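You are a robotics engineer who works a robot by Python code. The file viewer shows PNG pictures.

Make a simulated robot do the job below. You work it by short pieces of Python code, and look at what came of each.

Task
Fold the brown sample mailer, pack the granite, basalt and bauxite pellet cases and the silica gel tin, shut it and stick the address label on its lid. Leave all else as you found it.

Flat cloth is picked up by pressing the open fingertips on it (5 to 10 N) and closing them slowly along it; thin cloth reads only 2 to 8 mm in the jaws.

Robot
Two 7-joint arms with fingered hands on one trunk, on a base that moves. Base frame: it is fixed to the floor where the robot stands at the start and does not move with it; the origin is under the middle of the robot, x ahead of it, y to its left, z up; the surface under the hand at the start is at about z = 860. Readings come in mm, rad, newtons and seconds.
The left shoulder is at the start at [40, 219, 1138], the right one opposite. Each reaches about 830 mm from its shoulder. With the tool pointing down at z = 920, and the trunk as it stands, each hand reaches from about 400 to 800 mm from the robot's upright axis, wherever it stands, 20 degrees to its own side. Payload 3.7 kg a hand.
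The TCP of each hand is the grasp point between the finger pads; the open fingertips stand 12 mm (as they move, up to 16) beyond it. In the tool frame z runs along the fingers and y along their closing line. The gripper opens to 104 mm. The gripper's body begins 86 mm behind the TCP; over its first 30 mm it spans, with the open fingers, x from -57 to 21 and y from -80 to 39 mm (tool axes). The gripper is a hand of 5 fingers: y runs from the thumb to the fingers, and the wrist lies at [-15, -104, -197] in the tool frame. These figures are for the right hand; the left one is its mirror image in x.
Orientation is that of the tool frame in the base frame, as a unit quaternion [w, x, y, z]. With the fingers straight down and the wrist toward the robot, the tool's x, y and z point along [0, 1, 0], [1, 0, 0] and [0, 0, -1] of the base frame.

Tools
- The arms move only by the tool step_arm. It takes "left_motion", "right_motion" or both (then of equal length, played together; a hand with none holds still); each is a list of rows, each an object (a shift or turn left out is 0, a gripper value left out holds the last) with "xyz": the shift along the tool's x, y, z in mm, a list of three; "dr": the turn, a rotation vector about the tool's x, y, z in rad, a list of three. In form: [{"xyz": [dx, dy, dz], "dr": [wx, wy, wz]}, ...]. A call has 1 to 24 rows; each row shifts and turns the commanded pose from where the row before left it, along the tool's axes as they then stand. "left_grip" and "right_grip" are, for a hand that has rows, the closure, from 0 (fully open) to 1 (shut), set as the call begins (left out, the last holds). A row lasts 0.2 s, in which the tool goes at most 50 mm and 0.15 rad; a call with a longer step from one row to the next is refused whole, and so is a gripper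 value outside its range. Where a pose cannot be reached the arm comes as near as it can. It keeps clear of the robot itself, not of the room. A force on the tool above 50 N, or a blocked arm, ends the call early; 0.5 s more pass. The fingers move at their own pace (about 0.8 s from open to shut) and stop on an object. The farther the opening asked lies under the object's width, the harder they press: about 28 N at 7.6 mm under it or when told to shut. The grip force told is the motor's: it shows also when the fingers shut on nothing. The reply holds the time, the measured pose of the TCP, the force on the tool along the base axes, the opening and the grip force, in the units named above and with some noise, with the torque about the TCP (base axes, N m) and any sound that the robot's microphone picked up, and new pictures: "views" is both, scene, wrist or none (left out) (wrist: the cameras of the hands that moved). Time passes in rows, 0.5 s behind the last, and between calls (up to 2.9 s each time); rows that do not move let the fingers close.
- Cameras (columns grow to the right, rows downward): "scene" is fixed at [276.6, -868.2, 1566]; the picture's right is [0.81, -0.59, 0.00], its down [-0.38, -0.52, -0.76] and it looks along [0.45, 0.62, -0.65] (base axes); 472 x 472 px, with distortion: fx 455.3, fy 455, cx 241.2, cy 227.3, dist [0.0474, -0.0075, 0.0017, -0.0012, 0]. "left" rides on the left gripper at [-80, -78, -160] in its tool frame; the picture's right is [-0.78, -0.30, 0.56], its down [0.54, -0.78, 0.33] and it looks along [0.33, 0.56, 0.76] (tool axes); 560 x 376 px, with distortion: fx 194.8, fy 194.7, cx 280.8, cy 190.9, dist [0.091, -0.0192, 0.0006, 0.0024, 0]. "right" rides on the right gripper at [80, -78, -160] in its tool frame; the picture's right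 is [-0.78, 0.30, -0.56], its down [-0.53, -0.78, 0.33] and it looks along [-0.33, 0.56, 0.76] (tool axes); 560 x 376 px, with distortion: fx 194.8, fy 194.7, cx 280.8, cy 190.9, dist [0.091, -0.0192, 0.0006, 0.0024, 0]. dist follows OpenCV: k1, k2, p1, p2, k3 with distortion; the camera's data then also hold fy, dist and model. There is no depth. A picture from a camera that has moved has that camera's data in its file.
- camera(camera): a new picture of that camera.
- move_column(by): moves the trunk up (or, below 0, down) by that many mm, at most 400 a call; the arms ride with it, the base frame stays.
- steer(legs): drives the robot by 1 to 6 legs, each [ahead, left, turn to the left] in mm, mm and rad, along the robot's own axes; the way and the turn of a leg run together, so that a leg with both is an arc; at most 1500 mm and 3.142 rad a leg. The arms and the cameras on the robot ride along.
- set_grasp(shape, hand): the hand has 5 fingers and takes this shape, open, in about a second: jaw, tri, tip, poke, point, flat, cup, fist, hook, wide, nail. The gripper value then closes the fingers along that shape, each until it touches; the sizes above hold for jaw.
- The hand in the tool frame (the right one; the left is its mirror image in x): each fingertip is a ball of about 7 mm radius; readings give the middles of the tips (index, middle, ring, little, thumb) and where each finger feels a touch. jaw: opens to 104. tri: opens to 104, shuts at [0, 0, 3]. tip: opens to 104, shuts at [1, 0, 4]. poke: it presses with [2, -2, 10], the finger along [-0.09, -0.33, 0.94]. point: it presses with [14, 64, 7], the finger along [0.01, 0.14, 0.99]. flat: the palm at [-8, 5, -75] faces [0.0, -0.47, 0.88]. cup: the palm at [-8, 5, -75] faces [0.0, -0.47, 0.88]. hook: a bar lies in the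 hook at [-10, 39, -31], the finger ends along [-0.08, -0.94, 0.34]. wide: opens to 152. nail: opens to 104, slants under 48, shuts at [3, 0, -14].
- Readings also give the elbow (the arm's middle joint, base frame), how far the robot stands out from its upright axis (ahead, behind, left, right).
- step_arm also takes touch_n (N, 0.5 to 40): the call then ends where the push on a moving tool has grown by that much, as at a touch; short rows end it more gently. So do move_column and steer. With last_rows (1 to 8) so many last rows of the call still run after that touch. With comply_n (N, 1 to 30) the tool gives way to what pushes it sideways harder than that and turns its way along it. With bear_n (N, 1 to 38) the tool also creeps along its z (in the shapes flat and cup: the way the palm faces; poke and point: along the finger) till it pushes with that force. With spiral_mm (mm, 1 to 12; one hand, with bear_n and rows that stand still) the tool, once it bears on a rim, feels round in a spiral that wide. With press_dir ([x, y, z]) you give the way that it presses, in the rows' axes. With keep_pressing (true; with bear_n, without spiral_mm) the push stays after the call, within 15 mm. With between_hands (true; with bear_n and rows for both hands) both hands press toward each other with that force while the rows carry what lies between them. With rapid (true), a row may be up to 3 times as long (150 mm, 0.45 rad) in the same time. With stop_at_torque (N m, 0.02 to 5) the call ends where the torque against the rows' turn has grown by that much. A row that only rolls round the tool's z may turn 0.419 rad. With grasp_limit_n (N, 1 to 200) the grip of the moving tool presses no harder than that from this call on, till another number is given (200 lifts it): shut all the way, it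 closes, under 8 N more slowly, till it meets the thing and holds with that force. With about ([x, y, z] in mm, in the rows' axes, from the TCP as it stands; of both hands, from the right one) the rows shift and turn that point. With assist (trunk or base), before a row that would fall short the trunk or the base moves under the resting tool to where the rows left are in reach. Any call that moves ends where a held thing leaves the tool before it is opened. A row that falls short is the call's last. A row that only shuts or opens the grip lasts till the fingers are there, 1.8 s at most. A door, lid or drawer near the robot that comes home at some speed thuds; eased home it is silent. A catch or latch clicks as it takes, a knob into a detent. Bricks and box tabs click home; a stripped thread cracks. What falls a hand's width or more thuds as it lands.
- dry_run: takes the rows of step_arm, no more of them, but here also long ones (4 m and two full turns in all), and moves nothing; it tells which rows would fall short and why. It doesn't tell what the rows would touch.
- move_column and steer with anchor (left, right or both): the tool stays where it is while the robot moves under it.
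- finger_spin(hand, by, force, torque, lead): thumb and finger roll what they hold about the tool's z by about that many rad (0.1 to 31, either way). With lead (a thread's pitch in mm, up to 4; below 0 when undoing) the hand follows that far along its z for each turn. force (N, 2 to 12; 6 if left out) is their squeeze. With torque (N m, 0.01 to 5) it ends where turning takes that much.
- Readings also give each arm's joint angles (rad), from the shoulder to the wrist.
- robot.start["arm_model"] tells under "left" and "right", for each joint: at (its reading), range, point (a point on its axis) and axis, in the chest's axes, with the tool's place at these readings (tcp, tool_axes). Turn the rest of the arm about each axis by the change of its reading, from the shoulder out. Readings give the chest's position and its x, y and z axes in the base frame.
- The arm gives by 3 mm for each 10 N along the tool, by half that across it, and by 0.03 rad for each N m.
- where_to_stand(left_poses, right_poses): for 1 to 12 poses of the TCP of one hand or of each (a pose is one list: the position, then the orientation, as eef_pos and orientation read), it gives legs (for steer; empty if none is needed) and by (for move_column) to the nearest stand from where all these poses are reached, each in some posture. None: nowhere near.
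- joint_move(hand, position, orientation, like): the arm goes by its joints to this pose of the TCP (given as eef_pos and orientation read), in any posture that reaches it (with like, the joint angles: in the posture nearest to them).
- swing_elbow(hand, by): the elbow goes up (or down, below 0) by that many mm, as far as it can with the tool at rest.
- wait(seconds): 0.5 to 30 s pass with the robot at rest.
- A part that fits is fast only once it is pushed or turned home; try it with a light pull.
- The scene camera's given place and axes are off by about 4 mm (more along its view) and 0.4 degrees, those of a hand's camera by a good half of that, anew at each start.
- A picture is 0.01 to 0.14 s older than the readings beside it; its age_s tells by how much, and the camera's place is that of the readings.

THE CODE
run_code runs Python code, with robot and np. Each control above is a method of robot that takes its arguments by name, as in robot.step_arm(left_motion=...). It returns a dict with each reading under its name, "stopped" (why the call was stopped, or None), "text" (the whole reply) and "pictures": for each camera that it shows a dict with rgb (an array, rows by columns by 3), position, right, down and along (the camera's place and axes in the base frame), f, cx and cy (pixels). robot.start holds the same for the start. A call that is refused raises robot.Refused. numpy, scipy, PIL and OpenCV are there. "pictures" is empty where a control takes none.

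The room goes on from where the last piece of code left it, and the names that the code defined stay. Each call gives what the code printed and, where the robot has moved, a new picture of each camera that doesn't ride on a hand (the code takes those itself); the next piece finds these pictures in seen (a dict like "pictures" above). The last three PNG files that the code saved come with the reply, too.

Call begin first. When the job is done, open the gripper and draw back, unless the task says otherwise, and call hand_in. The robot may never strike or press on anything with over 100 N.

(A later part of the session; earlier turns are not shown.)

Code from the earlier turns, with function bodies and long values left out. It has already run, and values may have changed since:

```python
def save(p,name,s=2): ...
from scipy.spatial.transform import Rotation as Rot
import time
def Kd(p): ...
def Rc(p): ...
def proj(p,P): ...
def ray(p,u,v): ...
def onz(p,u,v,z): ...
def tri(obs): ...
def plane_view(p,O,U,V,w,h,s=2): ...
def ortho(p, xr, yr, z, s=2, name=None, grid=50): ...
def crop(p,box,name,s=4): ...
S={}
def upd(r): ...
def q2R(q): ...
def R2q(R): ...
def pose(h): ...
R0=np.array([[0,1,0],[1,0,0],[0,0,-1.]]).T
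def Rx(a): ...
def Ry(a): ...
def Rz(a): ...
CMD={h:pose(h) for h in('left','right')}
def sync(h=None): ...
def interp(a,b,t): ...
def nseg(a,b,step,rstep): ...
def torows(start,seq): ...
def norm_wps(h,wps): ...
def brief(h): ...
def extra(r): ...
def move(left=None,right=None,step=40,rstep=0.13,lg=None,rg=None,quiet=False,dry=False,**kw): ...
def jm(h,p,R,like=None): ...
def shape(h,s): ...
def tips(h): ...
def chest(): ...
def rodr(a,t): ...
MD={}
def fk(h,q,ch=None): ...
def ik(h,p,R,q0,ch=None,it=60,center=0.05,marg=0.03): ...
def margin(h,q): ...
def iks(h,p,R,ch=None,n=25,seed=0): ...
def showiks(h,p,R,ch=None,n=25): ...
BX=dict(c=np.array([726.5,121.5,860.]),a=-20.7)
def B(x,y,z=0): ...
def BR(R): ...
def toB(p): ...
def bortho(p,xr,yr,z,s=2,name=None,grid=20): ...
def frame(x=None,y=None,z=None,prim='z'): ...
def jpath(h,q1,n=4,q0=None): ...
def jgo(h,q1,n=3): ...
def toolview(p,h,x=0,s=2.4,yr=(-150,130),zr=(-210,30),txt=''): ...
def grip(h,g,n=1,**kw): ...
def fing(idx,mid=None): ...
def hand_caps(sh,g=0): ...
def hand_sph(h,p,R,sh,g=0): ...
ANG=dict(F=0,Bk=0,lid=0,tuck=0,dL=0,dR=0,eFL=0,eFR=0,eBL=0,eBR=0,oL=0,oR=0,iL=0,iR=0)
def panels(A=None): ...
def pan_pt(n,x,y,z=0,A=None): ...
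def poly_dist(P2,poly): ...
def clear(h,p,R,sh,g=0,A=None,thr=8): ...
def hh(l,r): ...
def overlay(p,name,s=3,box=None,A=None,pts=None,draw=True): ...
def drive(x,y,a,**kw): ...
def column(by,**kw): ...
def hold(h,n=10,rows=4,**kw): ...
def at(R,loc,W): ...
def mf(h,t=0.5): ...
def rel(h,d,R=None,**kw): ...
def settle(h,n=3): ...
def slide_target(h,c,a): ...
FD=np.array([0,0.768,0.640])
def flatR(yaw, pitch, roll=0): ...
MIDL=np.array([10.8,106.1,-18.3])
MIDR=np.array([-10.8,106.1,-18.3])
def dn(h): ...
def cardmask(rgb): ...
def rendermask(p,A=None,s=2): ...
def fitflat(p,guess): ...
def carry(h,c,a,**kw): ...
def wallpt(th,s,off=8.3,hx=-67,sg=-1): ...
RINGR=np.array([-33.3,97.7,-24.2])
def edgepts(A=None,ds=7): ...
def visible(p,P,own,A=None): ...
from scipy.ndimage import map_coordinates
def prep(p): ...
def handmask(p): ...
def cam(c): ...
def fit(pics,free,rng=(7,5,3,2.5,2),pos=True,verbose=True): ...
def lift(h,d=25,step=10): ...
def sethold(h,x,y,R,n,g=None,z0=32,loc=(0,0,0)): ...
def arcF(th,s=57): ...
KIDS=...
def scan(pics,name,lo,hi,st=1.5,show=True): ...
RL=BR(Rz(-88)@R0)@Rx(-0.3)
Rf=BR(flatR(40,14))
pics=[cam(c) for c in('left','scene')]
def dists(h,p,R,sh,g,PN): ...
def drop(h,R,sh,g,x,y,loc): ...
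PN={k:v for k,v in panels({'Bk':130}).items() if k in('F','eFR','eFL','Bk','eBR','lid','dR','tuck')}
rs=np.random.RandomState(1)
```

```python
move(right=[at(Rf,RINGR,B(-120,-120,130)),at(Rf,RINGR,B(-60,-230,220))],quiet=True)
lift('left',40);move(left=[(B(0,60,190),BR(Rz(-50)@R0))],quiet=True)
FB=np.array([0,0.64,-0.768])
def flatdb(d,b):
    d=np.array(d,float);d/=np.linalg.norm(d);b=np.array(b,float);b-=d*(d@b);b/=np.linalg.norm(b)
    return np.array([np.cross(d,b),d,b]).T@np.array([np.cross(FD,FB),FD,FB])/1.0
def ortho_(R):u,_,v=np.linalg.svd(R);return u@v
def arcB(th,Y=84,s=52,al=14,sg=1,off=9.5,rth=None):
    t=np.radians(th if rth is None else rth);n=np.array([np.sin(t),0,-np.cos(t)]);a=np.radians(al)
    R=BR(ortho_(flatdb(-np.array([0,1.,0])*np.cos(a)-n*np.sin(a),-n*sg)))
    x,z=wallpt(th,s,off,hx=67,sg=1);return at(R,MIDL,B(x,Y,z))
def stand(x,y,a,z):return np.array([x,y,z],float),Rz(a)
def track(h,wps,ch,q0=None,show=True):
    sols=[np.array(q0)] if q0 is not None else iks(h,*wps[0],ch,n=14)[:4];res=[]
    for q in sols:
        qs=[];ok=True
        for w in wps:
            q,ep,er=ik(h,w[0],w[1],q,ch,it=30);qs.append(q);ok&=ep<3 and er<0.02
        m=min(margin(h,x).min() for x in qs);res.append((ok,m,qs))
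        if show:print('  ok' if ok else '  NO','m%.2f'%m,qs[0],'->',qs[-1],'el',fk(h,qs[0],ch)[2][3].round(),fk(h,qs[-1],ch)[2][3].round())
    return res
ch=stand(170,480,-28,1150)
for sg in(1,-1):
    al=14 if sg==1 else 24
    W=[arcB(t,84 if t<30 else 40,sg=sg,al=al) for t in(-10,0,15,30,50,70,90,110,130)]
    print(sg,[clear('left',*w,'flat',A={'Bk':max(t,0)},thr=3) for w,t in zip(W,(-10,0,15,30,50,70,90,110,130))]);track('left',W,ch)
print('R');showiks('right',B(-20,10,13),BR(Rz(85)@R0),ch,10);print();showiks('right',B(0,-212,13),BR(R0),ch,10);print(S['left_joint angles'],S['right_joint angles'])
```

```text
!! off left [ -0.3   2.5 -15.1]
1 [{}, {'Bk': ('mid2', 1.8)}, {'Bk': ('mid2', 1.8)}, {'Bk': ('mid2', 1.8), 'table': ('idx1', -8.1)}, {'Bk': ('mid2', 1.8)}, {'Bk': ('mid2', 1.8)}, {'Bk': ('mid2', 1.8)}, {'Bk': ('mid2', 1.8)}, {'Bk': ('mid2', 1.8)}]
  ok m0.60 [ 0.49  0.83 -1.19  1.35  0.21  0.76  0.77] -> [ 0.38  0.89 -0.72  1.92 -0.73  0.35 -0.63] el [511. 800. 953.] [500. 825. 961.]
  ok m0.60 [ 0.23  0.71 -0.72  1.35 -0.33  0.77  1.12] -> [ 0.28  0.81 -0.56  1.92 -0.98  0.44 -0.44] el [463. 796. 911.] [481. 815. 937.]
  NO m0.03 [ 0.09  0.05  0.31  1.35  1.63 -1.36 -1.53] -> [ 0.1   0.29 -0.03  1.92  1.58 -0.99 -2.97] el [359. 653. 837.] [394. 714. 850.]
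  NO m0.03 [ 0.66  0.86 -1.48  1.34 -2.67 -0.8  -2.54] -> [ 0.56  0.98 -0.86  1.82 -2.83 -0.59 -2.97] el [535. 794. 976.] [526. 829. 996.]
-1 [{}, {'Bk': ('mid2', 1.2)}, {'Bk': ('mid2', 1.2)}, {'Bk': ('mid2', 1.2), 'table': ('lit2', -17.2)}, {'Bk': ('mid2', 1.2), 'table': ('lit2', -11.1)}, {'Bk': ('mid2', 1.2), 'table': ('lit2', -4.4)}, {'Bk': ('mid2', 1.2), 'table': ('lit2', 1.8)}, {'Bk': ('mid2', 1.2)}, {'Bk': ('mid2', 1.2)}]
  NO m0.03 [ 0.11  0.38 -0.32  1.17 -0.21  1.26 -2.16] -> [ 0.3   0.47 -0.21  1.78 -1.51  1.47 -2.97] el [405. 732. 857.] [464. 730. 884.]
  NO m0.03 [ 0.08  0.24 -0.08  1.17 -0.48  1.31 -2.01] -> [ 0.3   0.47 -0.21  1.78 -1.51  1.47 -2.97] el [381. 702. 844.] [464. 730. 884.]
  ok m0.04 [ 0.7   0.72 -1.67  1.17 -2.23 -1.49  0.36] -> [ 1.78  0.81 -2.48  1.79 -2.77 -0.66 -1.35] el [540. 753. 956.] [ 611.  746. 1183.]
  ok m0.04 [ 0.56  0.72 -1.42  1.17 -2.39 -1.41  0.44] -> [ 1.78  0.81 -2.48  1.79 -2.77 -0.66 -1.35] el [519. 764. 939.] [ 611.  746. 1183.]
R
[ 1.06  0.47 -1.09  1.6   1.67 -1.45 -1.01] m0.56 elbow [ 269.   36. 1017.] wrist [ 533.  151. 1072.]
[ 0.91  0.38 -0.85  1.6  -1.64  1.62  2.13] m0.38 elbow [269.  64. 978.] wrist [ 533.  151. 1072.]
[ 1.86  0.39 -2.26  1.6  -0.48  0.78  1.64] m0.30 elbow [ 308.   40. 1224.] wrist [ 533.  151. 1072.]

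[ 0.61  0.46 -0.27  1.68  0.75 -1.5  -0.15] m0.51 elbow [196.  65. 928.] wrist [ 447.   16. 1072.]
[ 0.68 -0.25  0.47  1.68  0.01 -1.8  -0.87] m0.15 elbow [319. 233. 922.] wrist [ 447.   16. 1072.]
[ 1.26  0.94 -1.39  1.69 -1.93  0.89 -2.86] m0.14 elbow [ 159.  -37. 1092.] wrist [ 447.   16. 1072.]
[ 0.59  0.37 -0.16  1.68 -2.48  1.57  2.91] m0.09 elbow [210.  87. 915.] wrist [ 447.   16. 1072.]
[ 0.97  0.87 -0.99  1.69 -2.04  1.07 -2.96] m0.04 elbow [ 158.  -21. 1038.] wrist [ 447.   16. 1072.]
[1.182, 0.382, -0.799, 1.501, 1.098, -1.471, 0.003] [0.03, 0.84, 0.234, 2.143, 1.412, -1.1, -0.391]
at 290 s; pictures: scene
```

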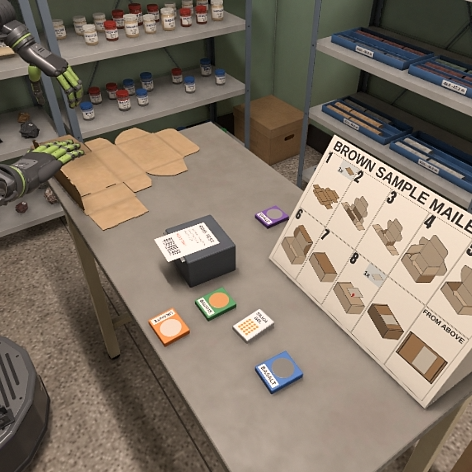

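```python
drive(160,480,-28);column(-50)
settle('left');settle('right')
shape('right','jaw');shape('left','flat');grip('left',0);grip('right',0.3)
RR=BR(Rz(85)@R0)@Rx(-0.3)
print(pose('left')[0],pose('right')[0])
Lpre=[at(BR(flatR(-70,20)),MIDL,B(130,260,150)),at(BR(flatR(-85,0)),MIDL,B(125,230,40)),at(arcB(0)[1],MIDL,B(122,205,-25)),at(arcB(0)[1],MIDL,B(120,84,-25))]
for a,b in zip([CMD['left']]+Lpre[:-1],Lpre):print([clear('left',*interp(a,b,t),'flat',thr=12) for t in(.25,.5,.75,1)])
move(left=Lpre+[arcB(t) for t in (0,30,50)]+[arcB(t,40) for t in (70,90)],dry=True)
move(right=[(B(-15,10,150),RR),(B(-15,10,13),RR)],dry=True)
print(clear('right',B(-15,10,13),RR,'jaw',0.3,A={'Bk':90},thr=25))
```

```text
[] None [159.8, 475.9, -0.501] [161.0, 470.1, 1207.1]
[] [162.6, 472.1, 1157.8]
[] [[6.6, 60.6, 2.0], [-10.8, 62.2, 4.9], [-27.5, 67.1, -2.6], [-43.8, 60.5, -21.4], [7.6, -55.2, 2.5]]
[] [[-10.8, 94.0, -22.0], [10.5, 105.1, -17.2], [31.7, 91.5, -18.0], [54.7, 73.5, -31.0], [-45.9, 52.7, -45.6]]
[ 684.3  251.6 1001. ] [417.2  35.4 964.7]
[{}, {}, {}, {}]
[{}, {}, {}, {}]
[{}, {'iL': ('th2', 8.4)}, {}, {}]
[{}, {}, {}, {}]
every row is in reach
left fingertips at the last pose, as now bent (base frame): [[622.0, 300.0, 891.0], [618.0, 290.0, 914.0], [622.0, 299.0, 936.0], [634.0, 322.0, 957.0], [641.0, 343.0, 862.0]]
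every row is in reach
right fingertips at the last pose, as now bent (base frame): [[523.0, 300.0, 872.0], [540.0, 299.0, 872.0], [557.0, 299.0, 877.0], [571.0, 296.0, 889.0], [525.0, 213.0, 873.0]]
{'base': ('mid2', 0.2), 'lid': ('palm', 22.2), 'table': ('mid2', 2.2)}
at 301 s; pictures: scene
```

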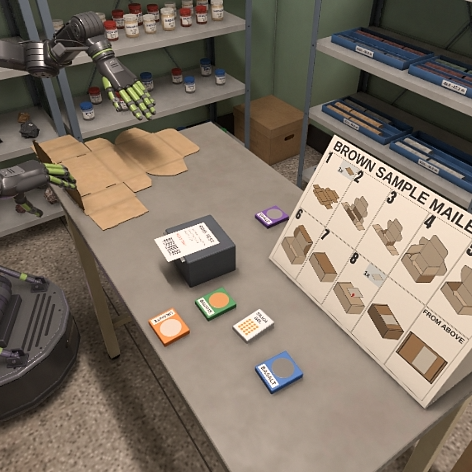

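```python
def chk(h,wps,sh,g=0,A=None,skip=(),other=None):
    W=norm_wps(h,wps);cur=CMD[h];PN={k:v for k,v in panels(A).items() if k not in skip};out=[]
    for w in W:
        best=(999,)
        for t in np.linspace(0,1,nseg(cur,w,12,0.08)+1)[1:]:
            p,R=interp(cur,w,t);d,Pb,r,nm=dists(h,p,R,sh,g,PN);P=hand_sph(h,p,R,sh,g)[0]
            if 'table' not in skip:
                dx=np.maximum(445+P[:,1]*0.02-P[:,0],0);dy=np.maximum(P[:,1]-(335-P[:,0]*0.022),0);dz=np.maximum(np.maximum(P[:,2]-861,760-P[:,2]),0);d['table']=np.sqrt(dx**2+dy**2+dz**2)-r
            lo=np.array([535,-305,860]);hi=np.array([715,-172,945]);d['disp']=np.linalg.norm(np.maximum(np.maximum(lo-P,P-hi),0),axis=1)-r
            for k,v in d.items():
                if v.min()<best[0]:best=(round(float(v.min()),1),k,str(nm[v.argmin()]))
            if other is not None:
                x=hh((p,R,sh,g),other) if h=='left' else hh(other,(p,R,sh,g))
                if x[0]<best[0]:best=(x[0],'hand',x[1],x[2])
        out.append(best);cur=w
    print(h,out);return min(o[0] for o in out)
def cur(h):
    sh=S[h+'_shape'];sh={'tri':'jaw','wide':'jaw','cup':'flat','hook':'jaw'}.get(sh,sh);return (*pose(h),sh,round(float(np.clip(1-S[h+'_finger_gap']/104,0,1)),1) if sh in('jaw','tip','nail') else 0)
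if chk('left',Lpre[:1],'flat')>10: move(left=Lpre[:1],quiet=True)
W=[(CMD['right'][0]+[0,0,60],None),(B(-15,0,150),RR),(B(-15,10,40),RR)]
if chk('right',W,'jaw',0.3,other=cur('left'))>10:
    move(right=W,quiet=True);sethold('right',-15,10,RR,22)
    move(left=Lpre[1:3],step=25)
    move(left=Lpre[3:],step=10,touch_n=3)
pics=[cam(c) for c in('left','right','scene')];fit(pics[1:],['F'],rng=(4,3,2))
overlay(pics[0],'l.png',2.5);overlay(pics[1],'r.png',2.5);print(toB(tips('left')))
```

```text
left [(143.5, 'eBL', 'mid2')]
right [(75.2, 'eFR', 'idx2'), (61.3, 'F', 'th2'), (26.7, 'base', 'mid2')]
  STOP: stopped in row 10 (right hand): the force on the tool changed by as much as was asked; the commanded pose now lies on the row's line, as far along as the tool got
['right_touch: [[9.6, 48.2, 11.3], [-7.6, 42.1, 11.6], -, -, [3.2, -50.9, 11.1]]', "right joints allow a turn about the tool's z of: [2.269, -2.269]"] R p=[527.6 258.3 874.2] err=[0. 0. 0.] rerr=0.0 F=[-1.1, -1.0, 23.0] gap=73.5 gf=0.1 [-1.24, -0.74, 17.72]
[[-19.0, 57.0, 9.0], [-2.0, 53.0, 10.0], [15.0, 53.0, 13.0], [29.0, 51.0, 25.0], [-20.0, -32.0, 10.0]]
  > left hand out of reach, approached as far as the arm can: row 4 (row 4: joint 3, 5 at its end (1 is at the shoulder); short by 14.0 mm and 0.035 rad) | right_touch: [[9.0, 45.5, 11.4], [-7.7, 41.7, 12.2], -, -, [3.9, -50.4, 11.6]] | left joints allow a turn about the tool's z of: [0.0, -0.873]
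  !! off left [-14.1  64.6 138.1]
L p=[633.2 567.5 878.5] err=[0. 0. 0.] rerr=0.0 F=[-1.6, 0.2, -0.4] gap=0.0 gf=0.2
  > left hand out of reach, approached as far as the arm can: row 1 (row 1: joint 3, 5 at its end (1 is at the shoulder); short by 9.0 mm and 0.017 rad) | right_touch: [[9.5, 46.1, 10.8], [-8.6, 41.7, 10.7], -, -, [2.8, -51.3, 10.8]] | left joints allow a turn about the tool's z of: [0.175, -0.873]
  !! off left [-16.  185.9 138.2]
L p=[633.2 567.8 878.6] err=[0. 0. 0.] rerr=0.0 F=[0.5, -0.4, -0.3] gap=0.0 gf=0.0
fit {'x': '542.5±0.2', 'y': '244.4±0.4', 'a': '2.3±0.1', 'F': '90.7±0.2'} n [134, 599] mad 0.45
[[105.33 249.44  88.35]
 [130.7  243.18  87.95]
 [150.41 256.48  87.94]
 [167.22 286.1   86.09]
 [ 67.93 288.92  86.65]]
at 316 s; pictures: scene, l.png, r.png
```

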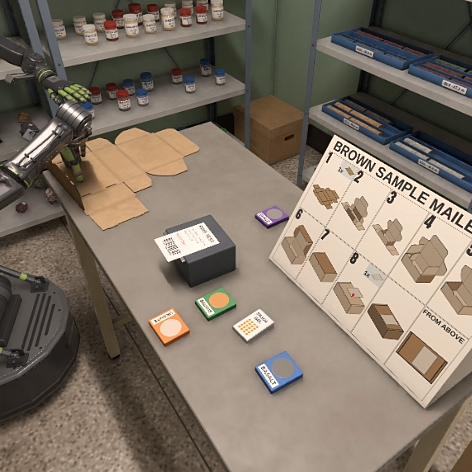

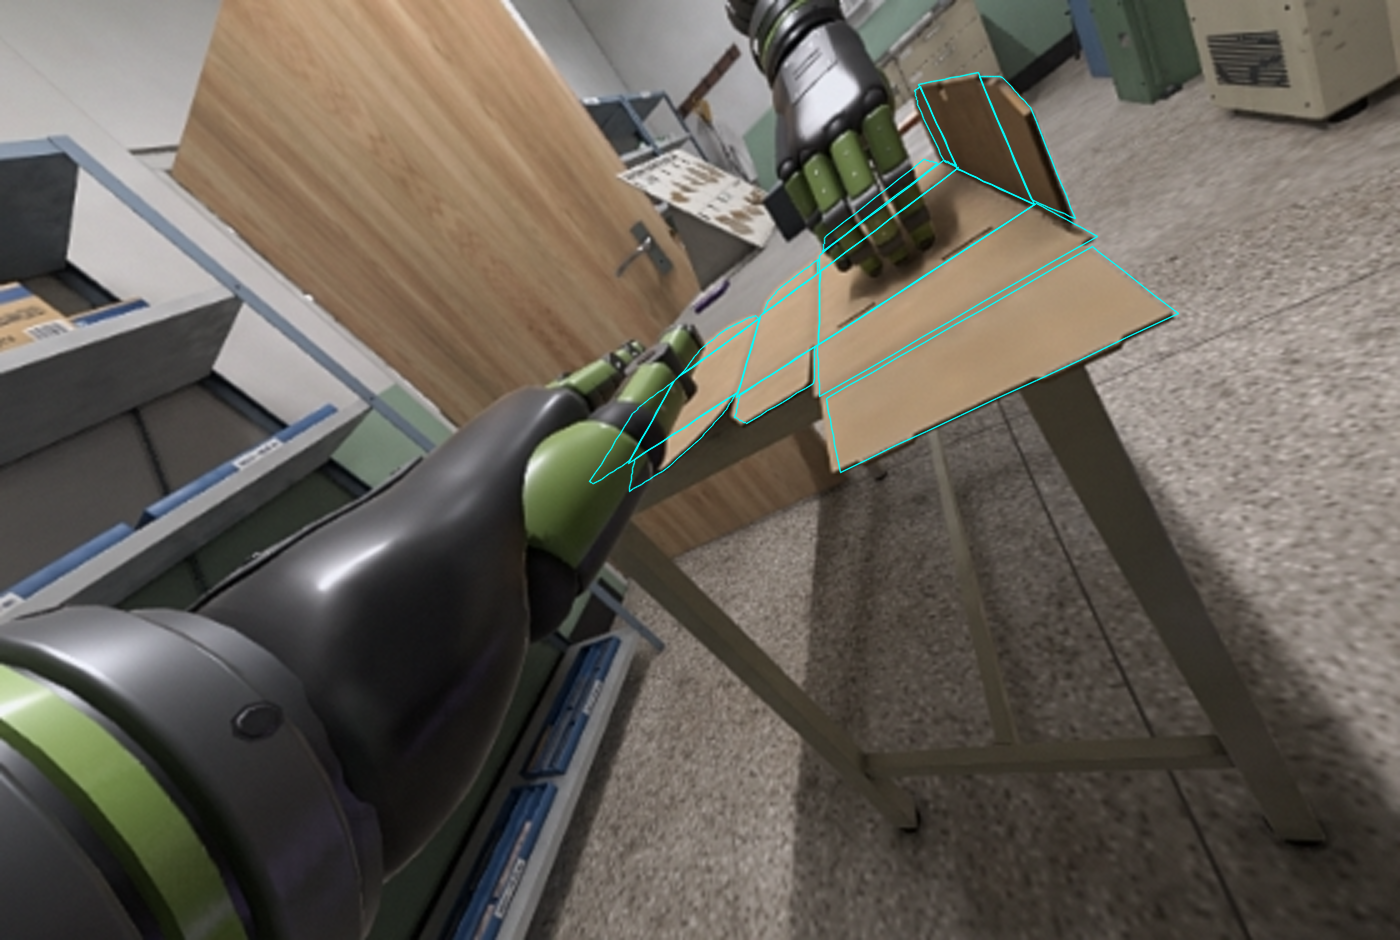

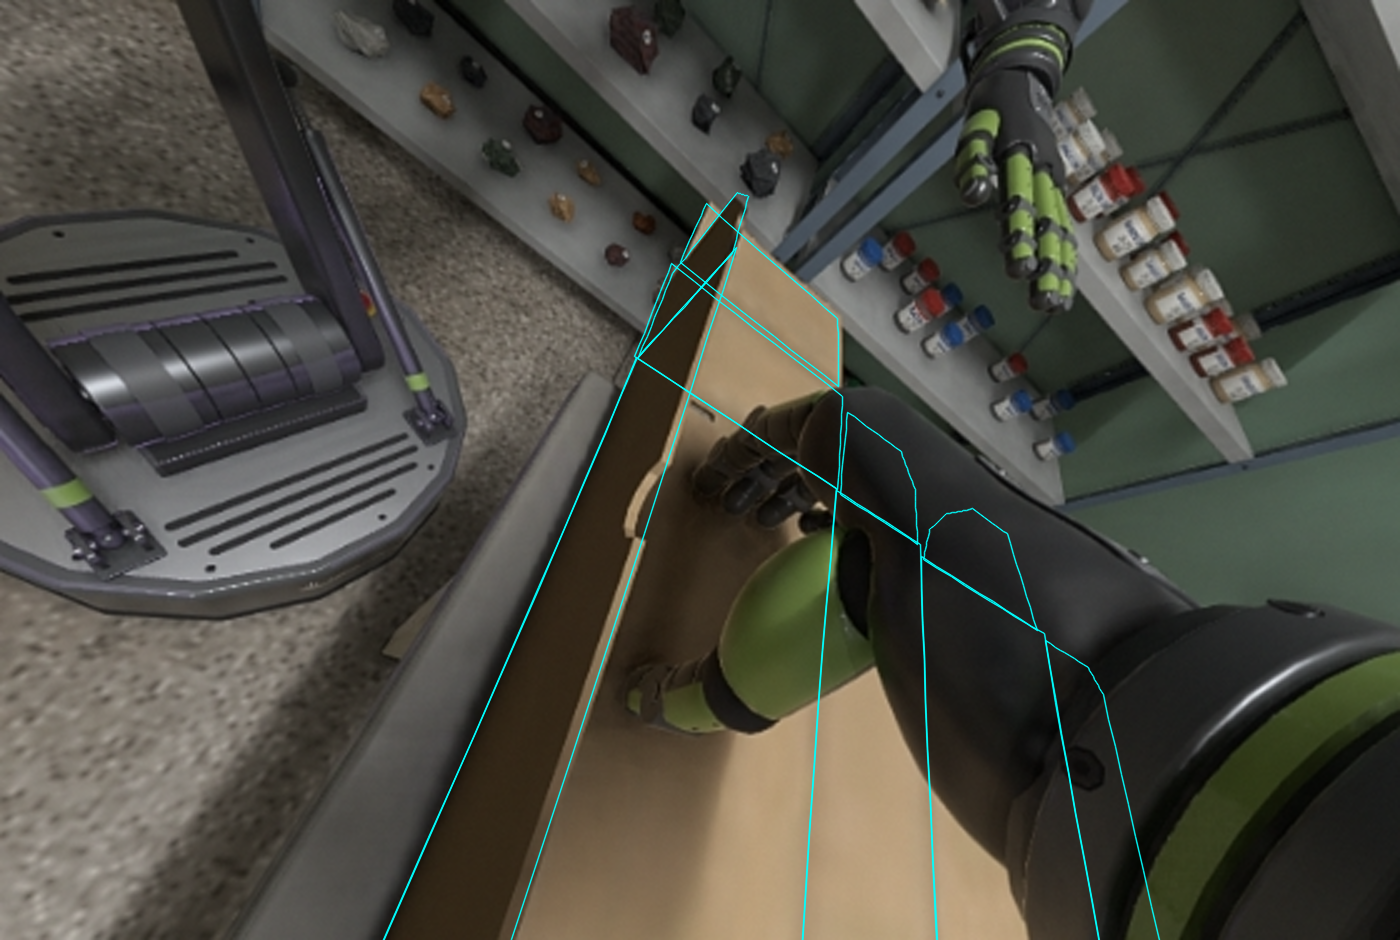

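```python
_move=move
def move(*a,**kw):
    r=_move(*a,**kw)
    if not kw.get('dry') and ('out of reach' in r['text'] or (r['stopped'] and 'touch_n' not in kw)): raise RuntimeError('move fell short: '+' | '.join(extra(r)))
    return r
print(S['left_joint angles'],S['left_elbow'])
o=showiks('left',*CMD['left'],n=20)
```

```text
[1.986, 1.763, -2.525, 2.002, 2.88, -0.452, -1.824] [419.6, 942.0, 1126.6]
[-0.61  1.03  0.39  2.    2.1  -0.71 -1.2 ] m0.51 elbow [ 368.  930. 1021.] wrist [605. 758. 992.]
[ 1.28  1.67 -1.92  2.01  0.11  0.43  0.99] m0.51 elbow [ 442.  938. 1157.] wrist [605. 758. 992.]
[-0.12  0.33  0.66  2.   -1.65  1.54  2.15] m0.47 elbow [340. 761. 864.] wrist [605. 758. 992.]
[-0.08  0.28  0.69  2.    1.46 -1.6  -0.99] m0.41 elbow [343. 744. 859.] wrist [605. 758. 992.]
[ 0.02  1.71 -0.77  2.   -2.63 -0.48 -2.49] m0.23 elbow [ 466.  923. 1192.] wrist [605. 759. 992.]
[-0.99  1.33  0.49  2.   -0.42  0.46  1.46] m0.16 elbow [ 412.  946. 1109.] wrist [605. 758. 992.]
at 316 s; pictures: none, as the robot has not moved
```

```python
w=(CMD['left'][0]+[60,-30,110],CMD['left'][1])
q,_,_=ik('left',*w,[0.8,1.2,-1.2,1.9,0.0,0.4,0.9]);print(q);jpath('left',q,4)
move(left=[(CMD['left'][0]+[20,-30,110],BR(flatR(-75,15)))])
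jm('left',*w,like=q)
r=move(left=Lpre[1:]+[arcB(t) for t in (0,30,50)]+[arcB(t,40) for t in (70,90)],dry=True)
```

```text
[ 0.89  1.63 -1.12  1.95 -0.44  0.5   1.82]
[ 1.99  1.76 -2.52  2.    2.88 -0.45 -1.82] [633. 570. 879.] wr [604. 761. 992.] el [ 419.  946. 1125.]
[ 1.71  1.73 -2.17  1.99  2.05 -0.21 -0.91] [707. 619. 875.] wr [ 623.  763. 1024.] el [ 426.  945. 1144.]
[ 1.44  1.7  -1.82  1.98  1.22  0.02 -0.  ] [769. 608. 947.] wr [ 640.  756. 1054.] el [ 437.  941. 1158.]
[ 1.16  1.66 -1.47  1.96  0.39  0.26  0.91] [ 749.  554. 1008.] wr [ 654.  743. 1080.] el [ 448.  935. 1165.]
[ 0.89  1.63 -1.12  1.95 -0.44  0.5   1.82] [693. 538. 989.] wr [ 665.  729. 1102.] el [ 460.  929. 1167.]
  > right_touch: [[9.8, 45.4, 10.8], [-8.3, 41.8, 11.4], -, -, [3.2, -50.5, 10.7]] | left joints allow a turn about the tool's z of: [3.142, 0.0]
L p=[655.4 538.2 986.2] err=[ 2.2  0.4 -2.4] rerr=0.1 F=[0.5, 0.9, -0.2] gap=0.0 gf=0.3
['right_touch: [[10.5, 45.1, 10.7], [-8.3, 42.2, 11.1], -, -, [4.1, -50.9, 10.4]]'] L p=[693.  537.6 988.3] err=[0. 0. 0.] rerr=0.0 F=[0.3, 0.0, -0.7] gap=0.0 gf=0.0 [0.742, 1.644, -0.984, 1.953, -0.387, 0.497, 1.77]
every row is in reach
left fingertips at the last pose, as now bent (base frame): [[620.0, 299.0, 892.0], [617.0, 288.0, 915.0], [620.0, 297.0, 937.0], [630.0, 321.0, 959.0], [639.0, 341.0, 863.0]]
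at 321 s; pictures: scene
```

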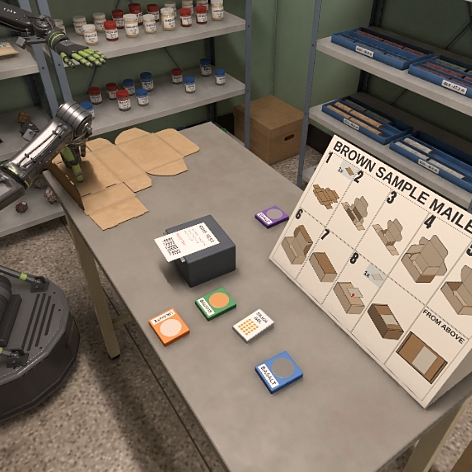

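```python
Lpre=[at(BR(flatR(-85,0)),MIDL,B(135,230,40)),at(arcB(0)[1],MIDL,B(135,205,-25)),at(arcB(0)[1],MIDL,B(122,150,-25)),at(arcB(0)[1],MIDL,B(120,88,-22))]
chk('left',Lpre,'flat')
move(left=Lpre[:3],step=25)
move(left=Lpre[3:],step=8,touch_n=3)
print(toB(tips('left')),S['left_joint angles'])
overlay(cam('left'),'l.png',2.5);
```

```text
left [(41.7, 'iL', 'th2'), (15.6, 'iL', 'th2'), (17.8, 'eBL', 'mid2'), (9.4, 'table', 'mid2')]
  > right_touch: [[9.8, 45.7, 11.3], [-7.5, 42.4, 11.1], -, -, [3.9, -50.4, 10.9]] | left joints allow a turn about the tool's z of: [3.84, -1.222]
L p=[645.4 446.2 741.4] err=[-0.4 -0.3  1. ] rerr=0.3 F=[-1.1, 0.2, -0.6] gap=0.0 gf=0.1
  > right_touch: [[10.2, 46.0, 11.5], [-8.1, 41.4, 11.0], -, -, [4.5, -51.0, 11.7]] | left joints allow a turn about the tool's z of: [3.84, -1.047]
L p=[647.  385.8 744.2] err=[0.7 1.3 0.8] rerr=0.3 F=[0.2, 0.4, 0.1] gap=0.0 gf=0.0
[[ 97.79 100.49 -25.16]
 [121.45  90.13 -21.17]
 [143.38  98.67 -24.57]
 [165.67 121.84 -35.98]
 [ 68.84 142.33 -44.44]] [0.6, 0.836, -1.384, 1.223, 0.372, 0.869, 0.518]
at 328 s; pictures: scene, l.png
```

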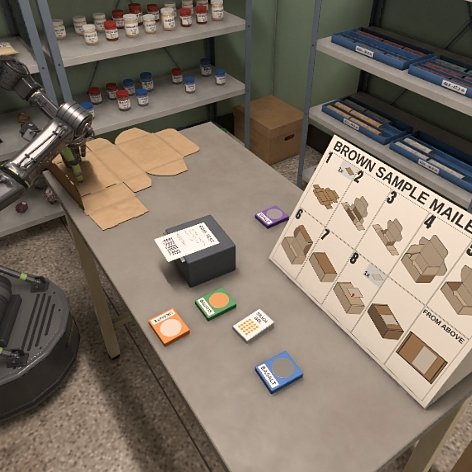

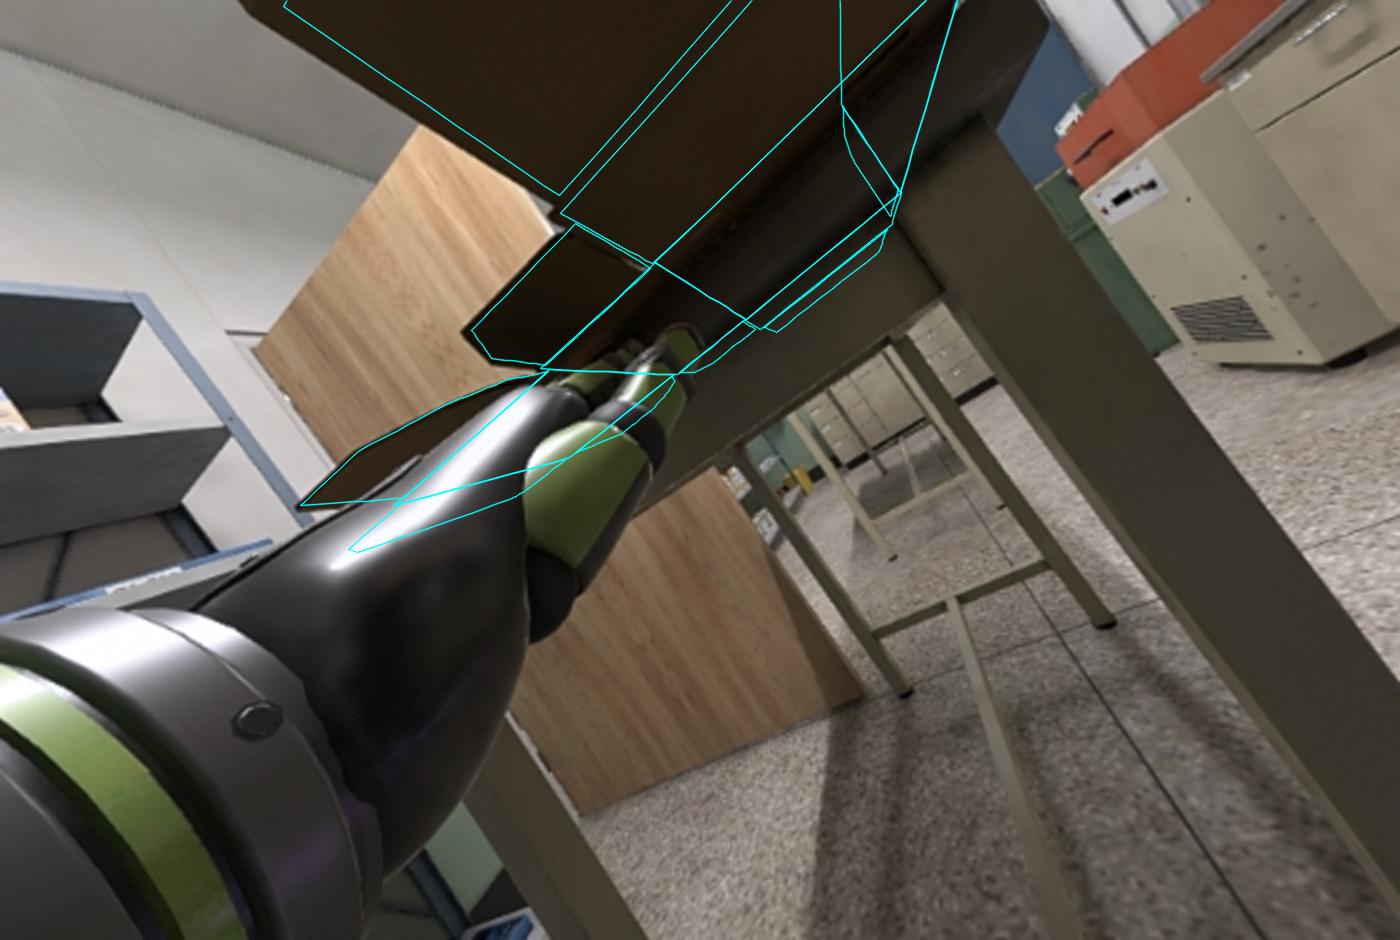

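```python
for a,b in((0,10),(10,25),(25,45)):
    move(left=[arcB(t,87) for t in np.linspace(a,b,4)],step=6,rstep=0.06,quiet=True);print(b,mf('left',0.5),S['right_mean force'])
pics=[cam(c) for c in('left','right','scene')];scan(pics[1:],'Bk',20,60);scan(pics[1:],'lid',-20,10)
overlay(pics[0],'l.png',2.5);overlay(pics[2],'s.png',5,(0,60,240,270));
```

```text
10 (array([ 0.33,  0.33, -2.88]), [None, [15.4, 109.0, -24.2], None, None, None]) [-1.99, -0.34, 22.67]
25 (array([ 1.9 , -0.32, -5.43]), [None, [5.4, 110.8, -28.0], None, None, None]) [-3.12, -0.08, 23.12]
45 (array([ 2.02, -0.08, -5.25]), [None, [9.8, 112.7, -20.6], None, None, None]) [-2.32, 0.6, 23.27]
scan Bk [(44.0, 24.7), (54.5, 12.0), (26.0, 11.6)]
scan lid [(-0.5, 16.8)]
at 336 s; pictures: scene, l.png, s.png
```

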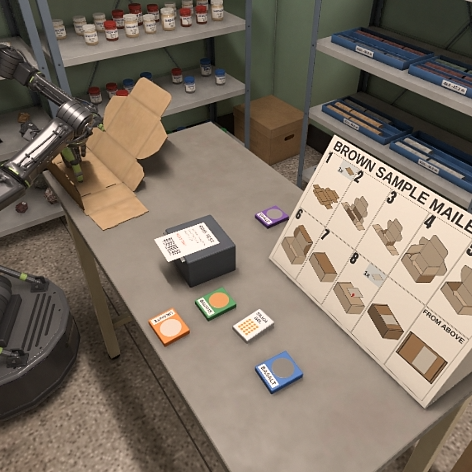

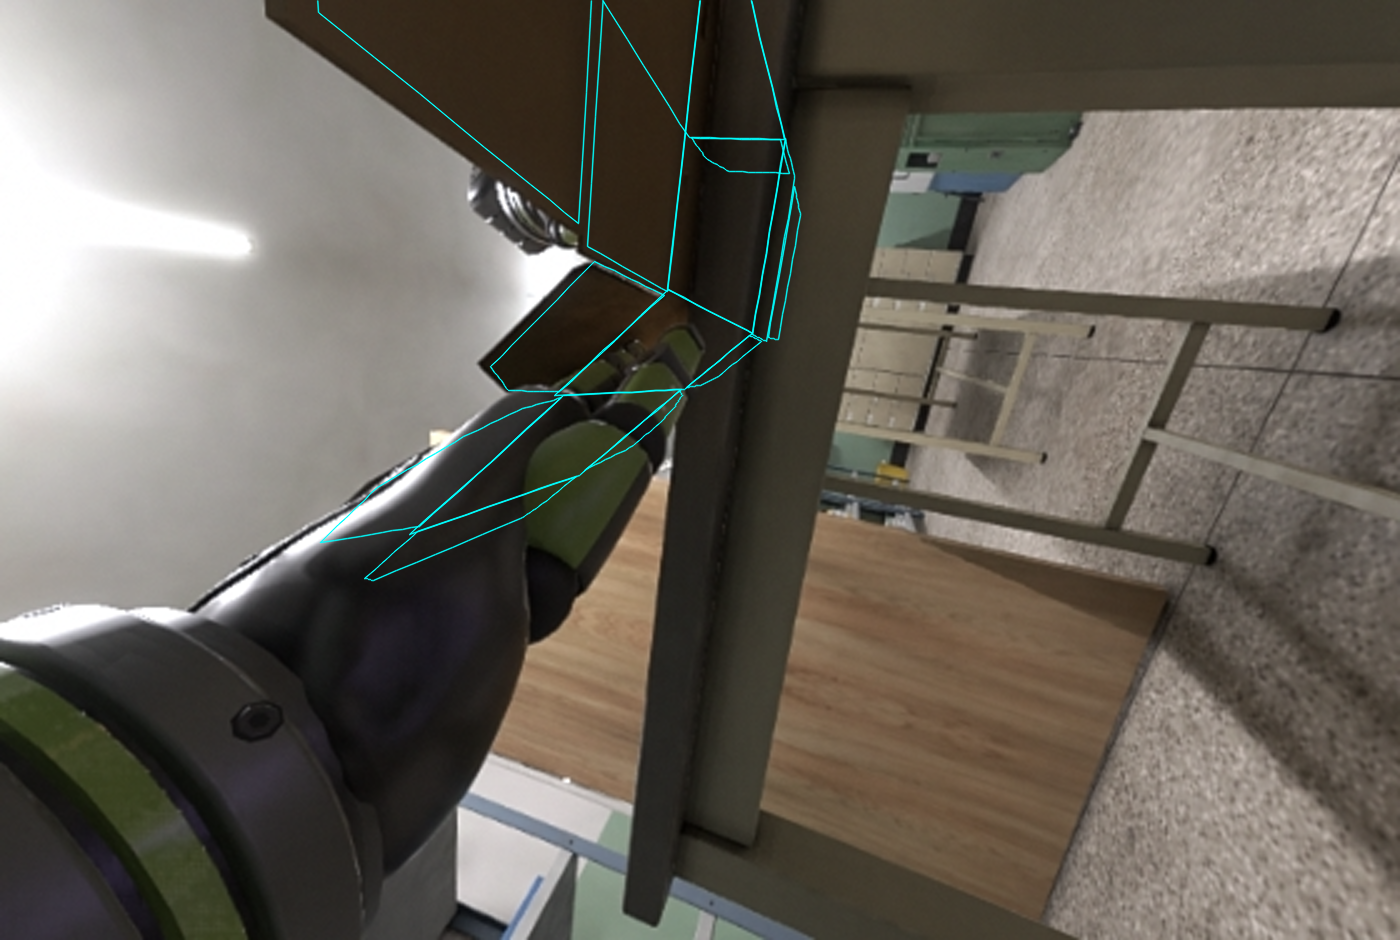

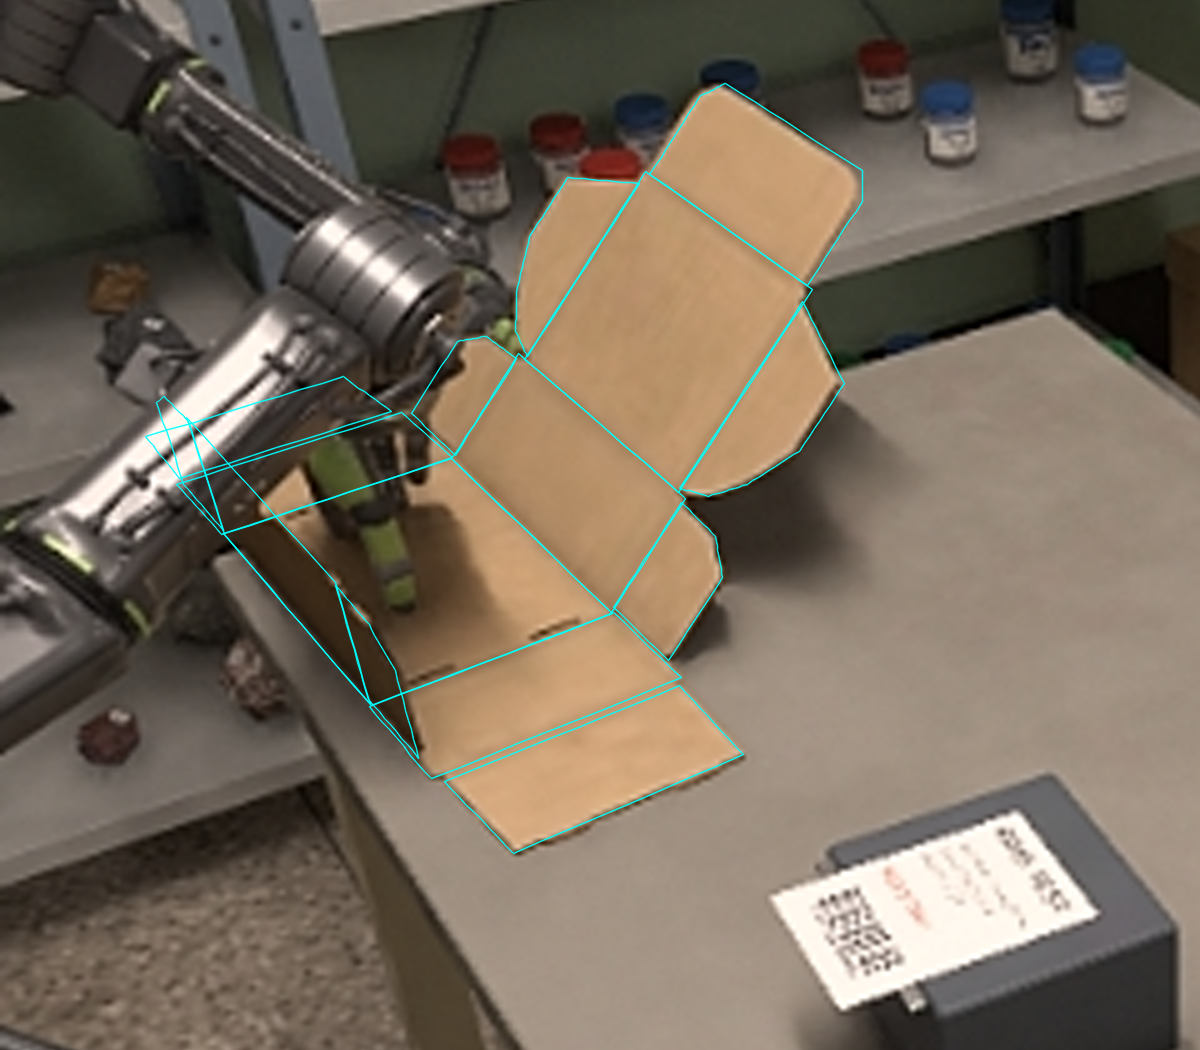

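```python
for a,b,Y in((45,65,87),(65,80,80),(80,92,75)):
    move(left=[arcB(t,Y) for t in np.linspace(a,b,4)],step=6,rstep=0.06,quiet=True);print(b,mf('left',0.5),S['right_mean force'])
move(left=[arcB(t,80) for t in (80,65,50,42)],step=8,quiet=True);print(mf('left'))
w=CMD['left'];move(left=[(w[0]+[20,110,10],None)],step=20,quiet=True)
pics=[cam(c) for c in('right','scene')];scan(pics,'Bk',35,70);fit(pics,['Bk','lid','F'],rng=(3,2));overlay(pics[1],'s.png',5,(0,40,240,270));
TIPL={'flat':(MIDR,'mid2'),'point':(np.array([14.7,62.5,0]),'idx2'),'poke':(np.array([2.8,-1.1,2.9]),'idx2')}
def tiploc(h,sh):
    l=TIPL[sh][0].copy()
    if h=='left':l[0]*=-1
    return l
def envd(P,r):
    dx=np.maximum(445+P[:,1]*0.02-P[:,0],0);dy=np.maximum(P[:,1]-(335-P[:,0]*0.022),0);dz=np.maximum(np.maximum(P[:,2]-861,740-P[:,2]),0)
    lo=np.array([535,-305,860]);hi=np.array([715,-172,945])
    return np.sqrt(dx**2+dy**2+dz**2)-r,np.linalg.norm(np.maximum(np.maximum(lo-P,P-hi),0),axis=1)-r-10
def push_pose(h,sh,pan,xy,name,v,Rm,vm,k,side=-1,off=9.0,A=None):
    a=dict(A or {});a[name]=v;T=panels(a)[pan][0];a[name]=vm;Tm=panels(a)[pan][0]
    Q=Rz(BX['a']);rv=Rot.from_matrix(T[1]@Tm[1].T).as_rotvec()
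    R=Q@Rot.from_rotvec(rv*k).as_matrix()@Rm
    xy=xy(v) if callable(xy) else xy
    return at(R,tiploc(h,sh),B(*(T[0]+T[1]@np.array([xy[0],xy[1],side*off]))))
def plan_push(h,sh,pan,xy,name,vals,side=-1,N=2500,ch=None,other=None,ks=(0,0.5,1),top=5,cap=12,A=None,seed=0,q0=None):
    vm=(vals[0]+vals[-1])/2;rs=np.random.RandomState(seed);PNs=[panels({**(A or {}),name:v}) for v in vals];Tm=panels({**(A or {}),name:vm})[pan][0]
    Q=Rz(BX['a']);loc=tiploc(h,sh);cands=[];chh=ch or chest();shp=fk(h,MD[h]['at'],chh)[2][1]
    OS=hand_sph('left' if h=='right' else 'right',*other) if other else None
    rvs=[Rot.from_matrix(PN[pan][0][1]@Tm[1].T).as_rotvec() for PN in PNs]
    Ws=[B(*(PN[pan][0][0]+PN[pan][0][1]@np.array([*(xy(v) if callable(xy) else xy),side*9.]))) for PN,v in zip(PNs,vals)]
    wl=np.array([15 if h=='left' else -15,-104,-197.])
    def score(Rm,k,lim):
        sc=99
        for PN,rv,W in zip(PNs,rvs,Ws):
            R=Q@Rot.from_rotvec(rv*k).as_matrix()@Rm;p=W-R@loc;wr=p+R@wl;dd=np.linalg.norm(wr-shp)
            if dd>575 or dd<260:return -99
            P,r,nm=hand_sph(h,p,R,sh,0);t,dsp=envd(P,r);sc=min(sc,t.min(),dsp.min())
            if sc<lim:return sc
            d,_,_,_=dists(h,p,R,sh,0,PN);dist=np.linalg.norm(P-W,axis=1)
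            for n,x in d.items():
                if n==pan:x=np.where(dist<5,99,x+np.maximum(0,cap*(1-dist/60)))
                sc=min(sc,x.min())
            if OS is not None:sc=min(sc,(np.linalg.norm(P[::2,None]-OS[0][None,::2],axis=2)-r[::2,None]-OS[1][None,::2]).min()-8)
            if sc<lim:return sc
        return sc
    for Rm in Rot.random(N,random_state=seed).as_matrix():
        k=ks[rs.randint(len(ks))];s=score(Rm,k,0)
        if s>0:cands.append((min(s,cap),Rm,k))
    cands.sort(key=lambda c:-c[0]);print('cands',len(cands),'best',[round(c[0],1) for c in cands[:3]]);out=[]
    q0=np.array(S[h+'_joint angles']) if q0 is None else q0
    for s,Rm,k in cands[:60]:
        W=[push_pose(h,sh,pan,xy,name,v,Rm,vm,k,side,A=A) for v in vals];q=q0;m=9;qs=[]
        for w in W:
            q,ep,er=ik(h,*w,q,chh,it=40);qs.append(q);m=min(m,margin(h,q).min() if ep<2 and er<0.02 else -1)
            if m<0:break
        if m>0.1:out.append((s+min(m,0.5)*16-np.abs(qs[0]-q0).max(),s,m,Rm,k,qs))
    out.sort(key=lambda c:-c[0])
    for o in out[:top]:print('s%.1f m%.2f k%.1f'%(o[1],o[2],o[4]),'hand axis',(o[3]@np.array([0,.6,.8])).round(2),'back',(o[3]@FB).round(2),o[5][0],o[5][-1])
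    return [(lambda v,o=o,**kw:push_pose(h,sh,pan,kw.pop('xy',xy),name,v,o[3],vm,o[4],side,A=A,**kw),o[5]) for o in out[:top]]
RH=(B(0,-212,13),BR(R0),'jaw',0.1)
print(clear('right',*RH,A={'Bk':132},thr=25),S['left_joint angles'])
t=time.time();PL=plan_push('left','flat','Bk',(125,-10),'Bk',[45,90,132],other=RH,N=5000);print(time.time()-t)
```

```text
65 (array([ 4.3 ,  1.42, -1.19]), [None, [7.2, 109.9, -25.3], None, None, None]) [-2.24, 0.73, 23.04]
80 (array([ 3.48,  0.8 , -1.6 ]), [None, [7.1, 110.6, -26.2], None, None, None]) [-2.33, 0.55, 22.78]
92 (array([2.77, 0.53, 0.39]), [None, [6.6, 109.8, -26.8], None, None, None]) [-1.85, 0.23, 22.83]
(array([-0.2 ,  0.03,  0.01]), None)
scan Bk [(56.0, 27.7), (36.5, 12.3)]
fit {'x': '542.8±0.1', 'y': '244.2±0.4', 'a': '2.2±0.1', 'Bk': '56.2±0.6', 'lid': '-1.6±0.9', 'F': '90.5±0.2'} n [192, 558] mad 0.41
{'lid': ('cam', 23.7), 'tuck': ('cam', 14.2), 'oR': ('idx2', 22.6), 'iR': ('mid2', 0.0), 'table': ('mid2', 2.0)} [0.606, 1.122, -1.251, 1.311, 0.246, 1.005, 0.038]
cands 0 best []
10.734026670455933
at 350 s; pictures: scene, s.png
```

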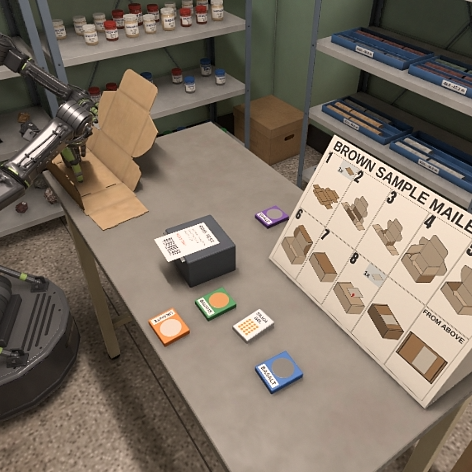

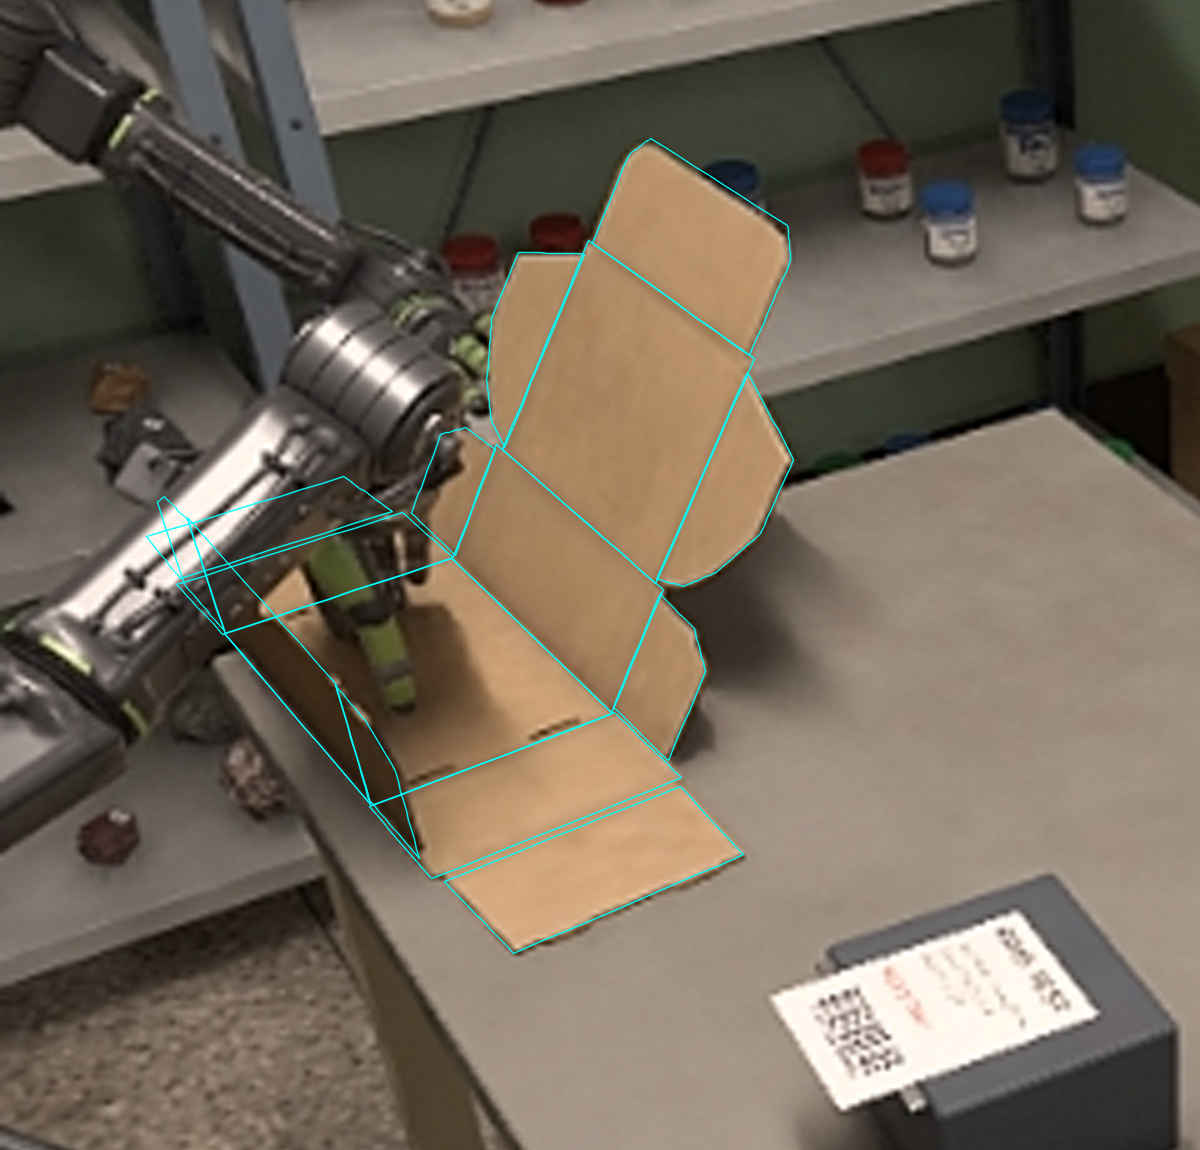

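```python
xyf=lambda v:(128,float(np.interp(v,[50,100],[70,0])))
t=time.time();PL=plan_push('left','flat','Bk',xyf,'Bk',[50,75,100,132],other=RH,N=12000);print(time.time()-t)
for th,Y in((50,70),(75,35),(100,0),(132,0)):
    print(th,clear('left',*arcB(th,Y,s=60,al=18),'flat',A={'Bk':th},thr=12))
```

```text
cands 14 best [np.float64(7.4), np.float64(6.5), np.float64(4.2)]
s7.4 m0.59 k1.0 hand axis [-0.24 -0.94 -0.23] back [-0.88  0.41  0.24] [ 0.86  0.7  -1.29  0.92 -0.14  1.18  0.39] [ 1.43  0.93 -1.82  1.92 -1.17  0.04  0.41]
s6.5 m0.64 k1.0 hand axis [-0.2  -0.97 -0.16] back [-0.88  0.38  0.27] [ 0.8   0.75 -1.28  1.03 -0.06  1.08  0.38] [ 1.09  0.94 -1.45  1.87 -0.9   0.16  0.04]
s3.7 m0.67 k1.0 hand axis [-0.09 -1.    0.  ] back [-0.95  0.32 -0.03] [ 0.68  0.84 -1.19  1.25  0.09  0.85 -0.03] [ 0.69  0.89 -1.06  1.85 -0.54  0.27 -0.78]
s4.1 m0.66 k0.5 hand axis [-0.31 -0.69 -0.66] back [-0.82  0.19  0.54] [ 1.26  0.62 -1.52  0.83 -0.59  1.35  0.76] [ 1.45  0.77 -1.58  1.78 -1.56  0.74  1.49]
s4.2 m0.43 k1.0 hand axis [-0.1  -0.95 -0.3 ] back [-0.95  0.31  0.08] [ 0.92  0.83 -1.33  1.16 -0.23  0.96  0.37] [ 1.64  0.88 -2.13  2.09 -0.62 -0.35 -0.21]
42.23611783981323
50 {'Bk': ('mid2', 1.7), 'lid': ('ring2', 5.1), 'dL': ('ring2', 8.0), 'eBL': ('mid1', 6.9)}
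75 {'Bk': ('mid2', 1.7), 'lid': ('ring2', 5.1)}
100 {'Bk': ('mid2', 1.7), 'lid': ('ring2', 5.1), 'table': ('th2', 7.9)}
132 {'Bk': ('mid2', 1.7), 'lid': ('ring2', 5.1)}
at 350 s; pictures: none, as the robot has not moved
```

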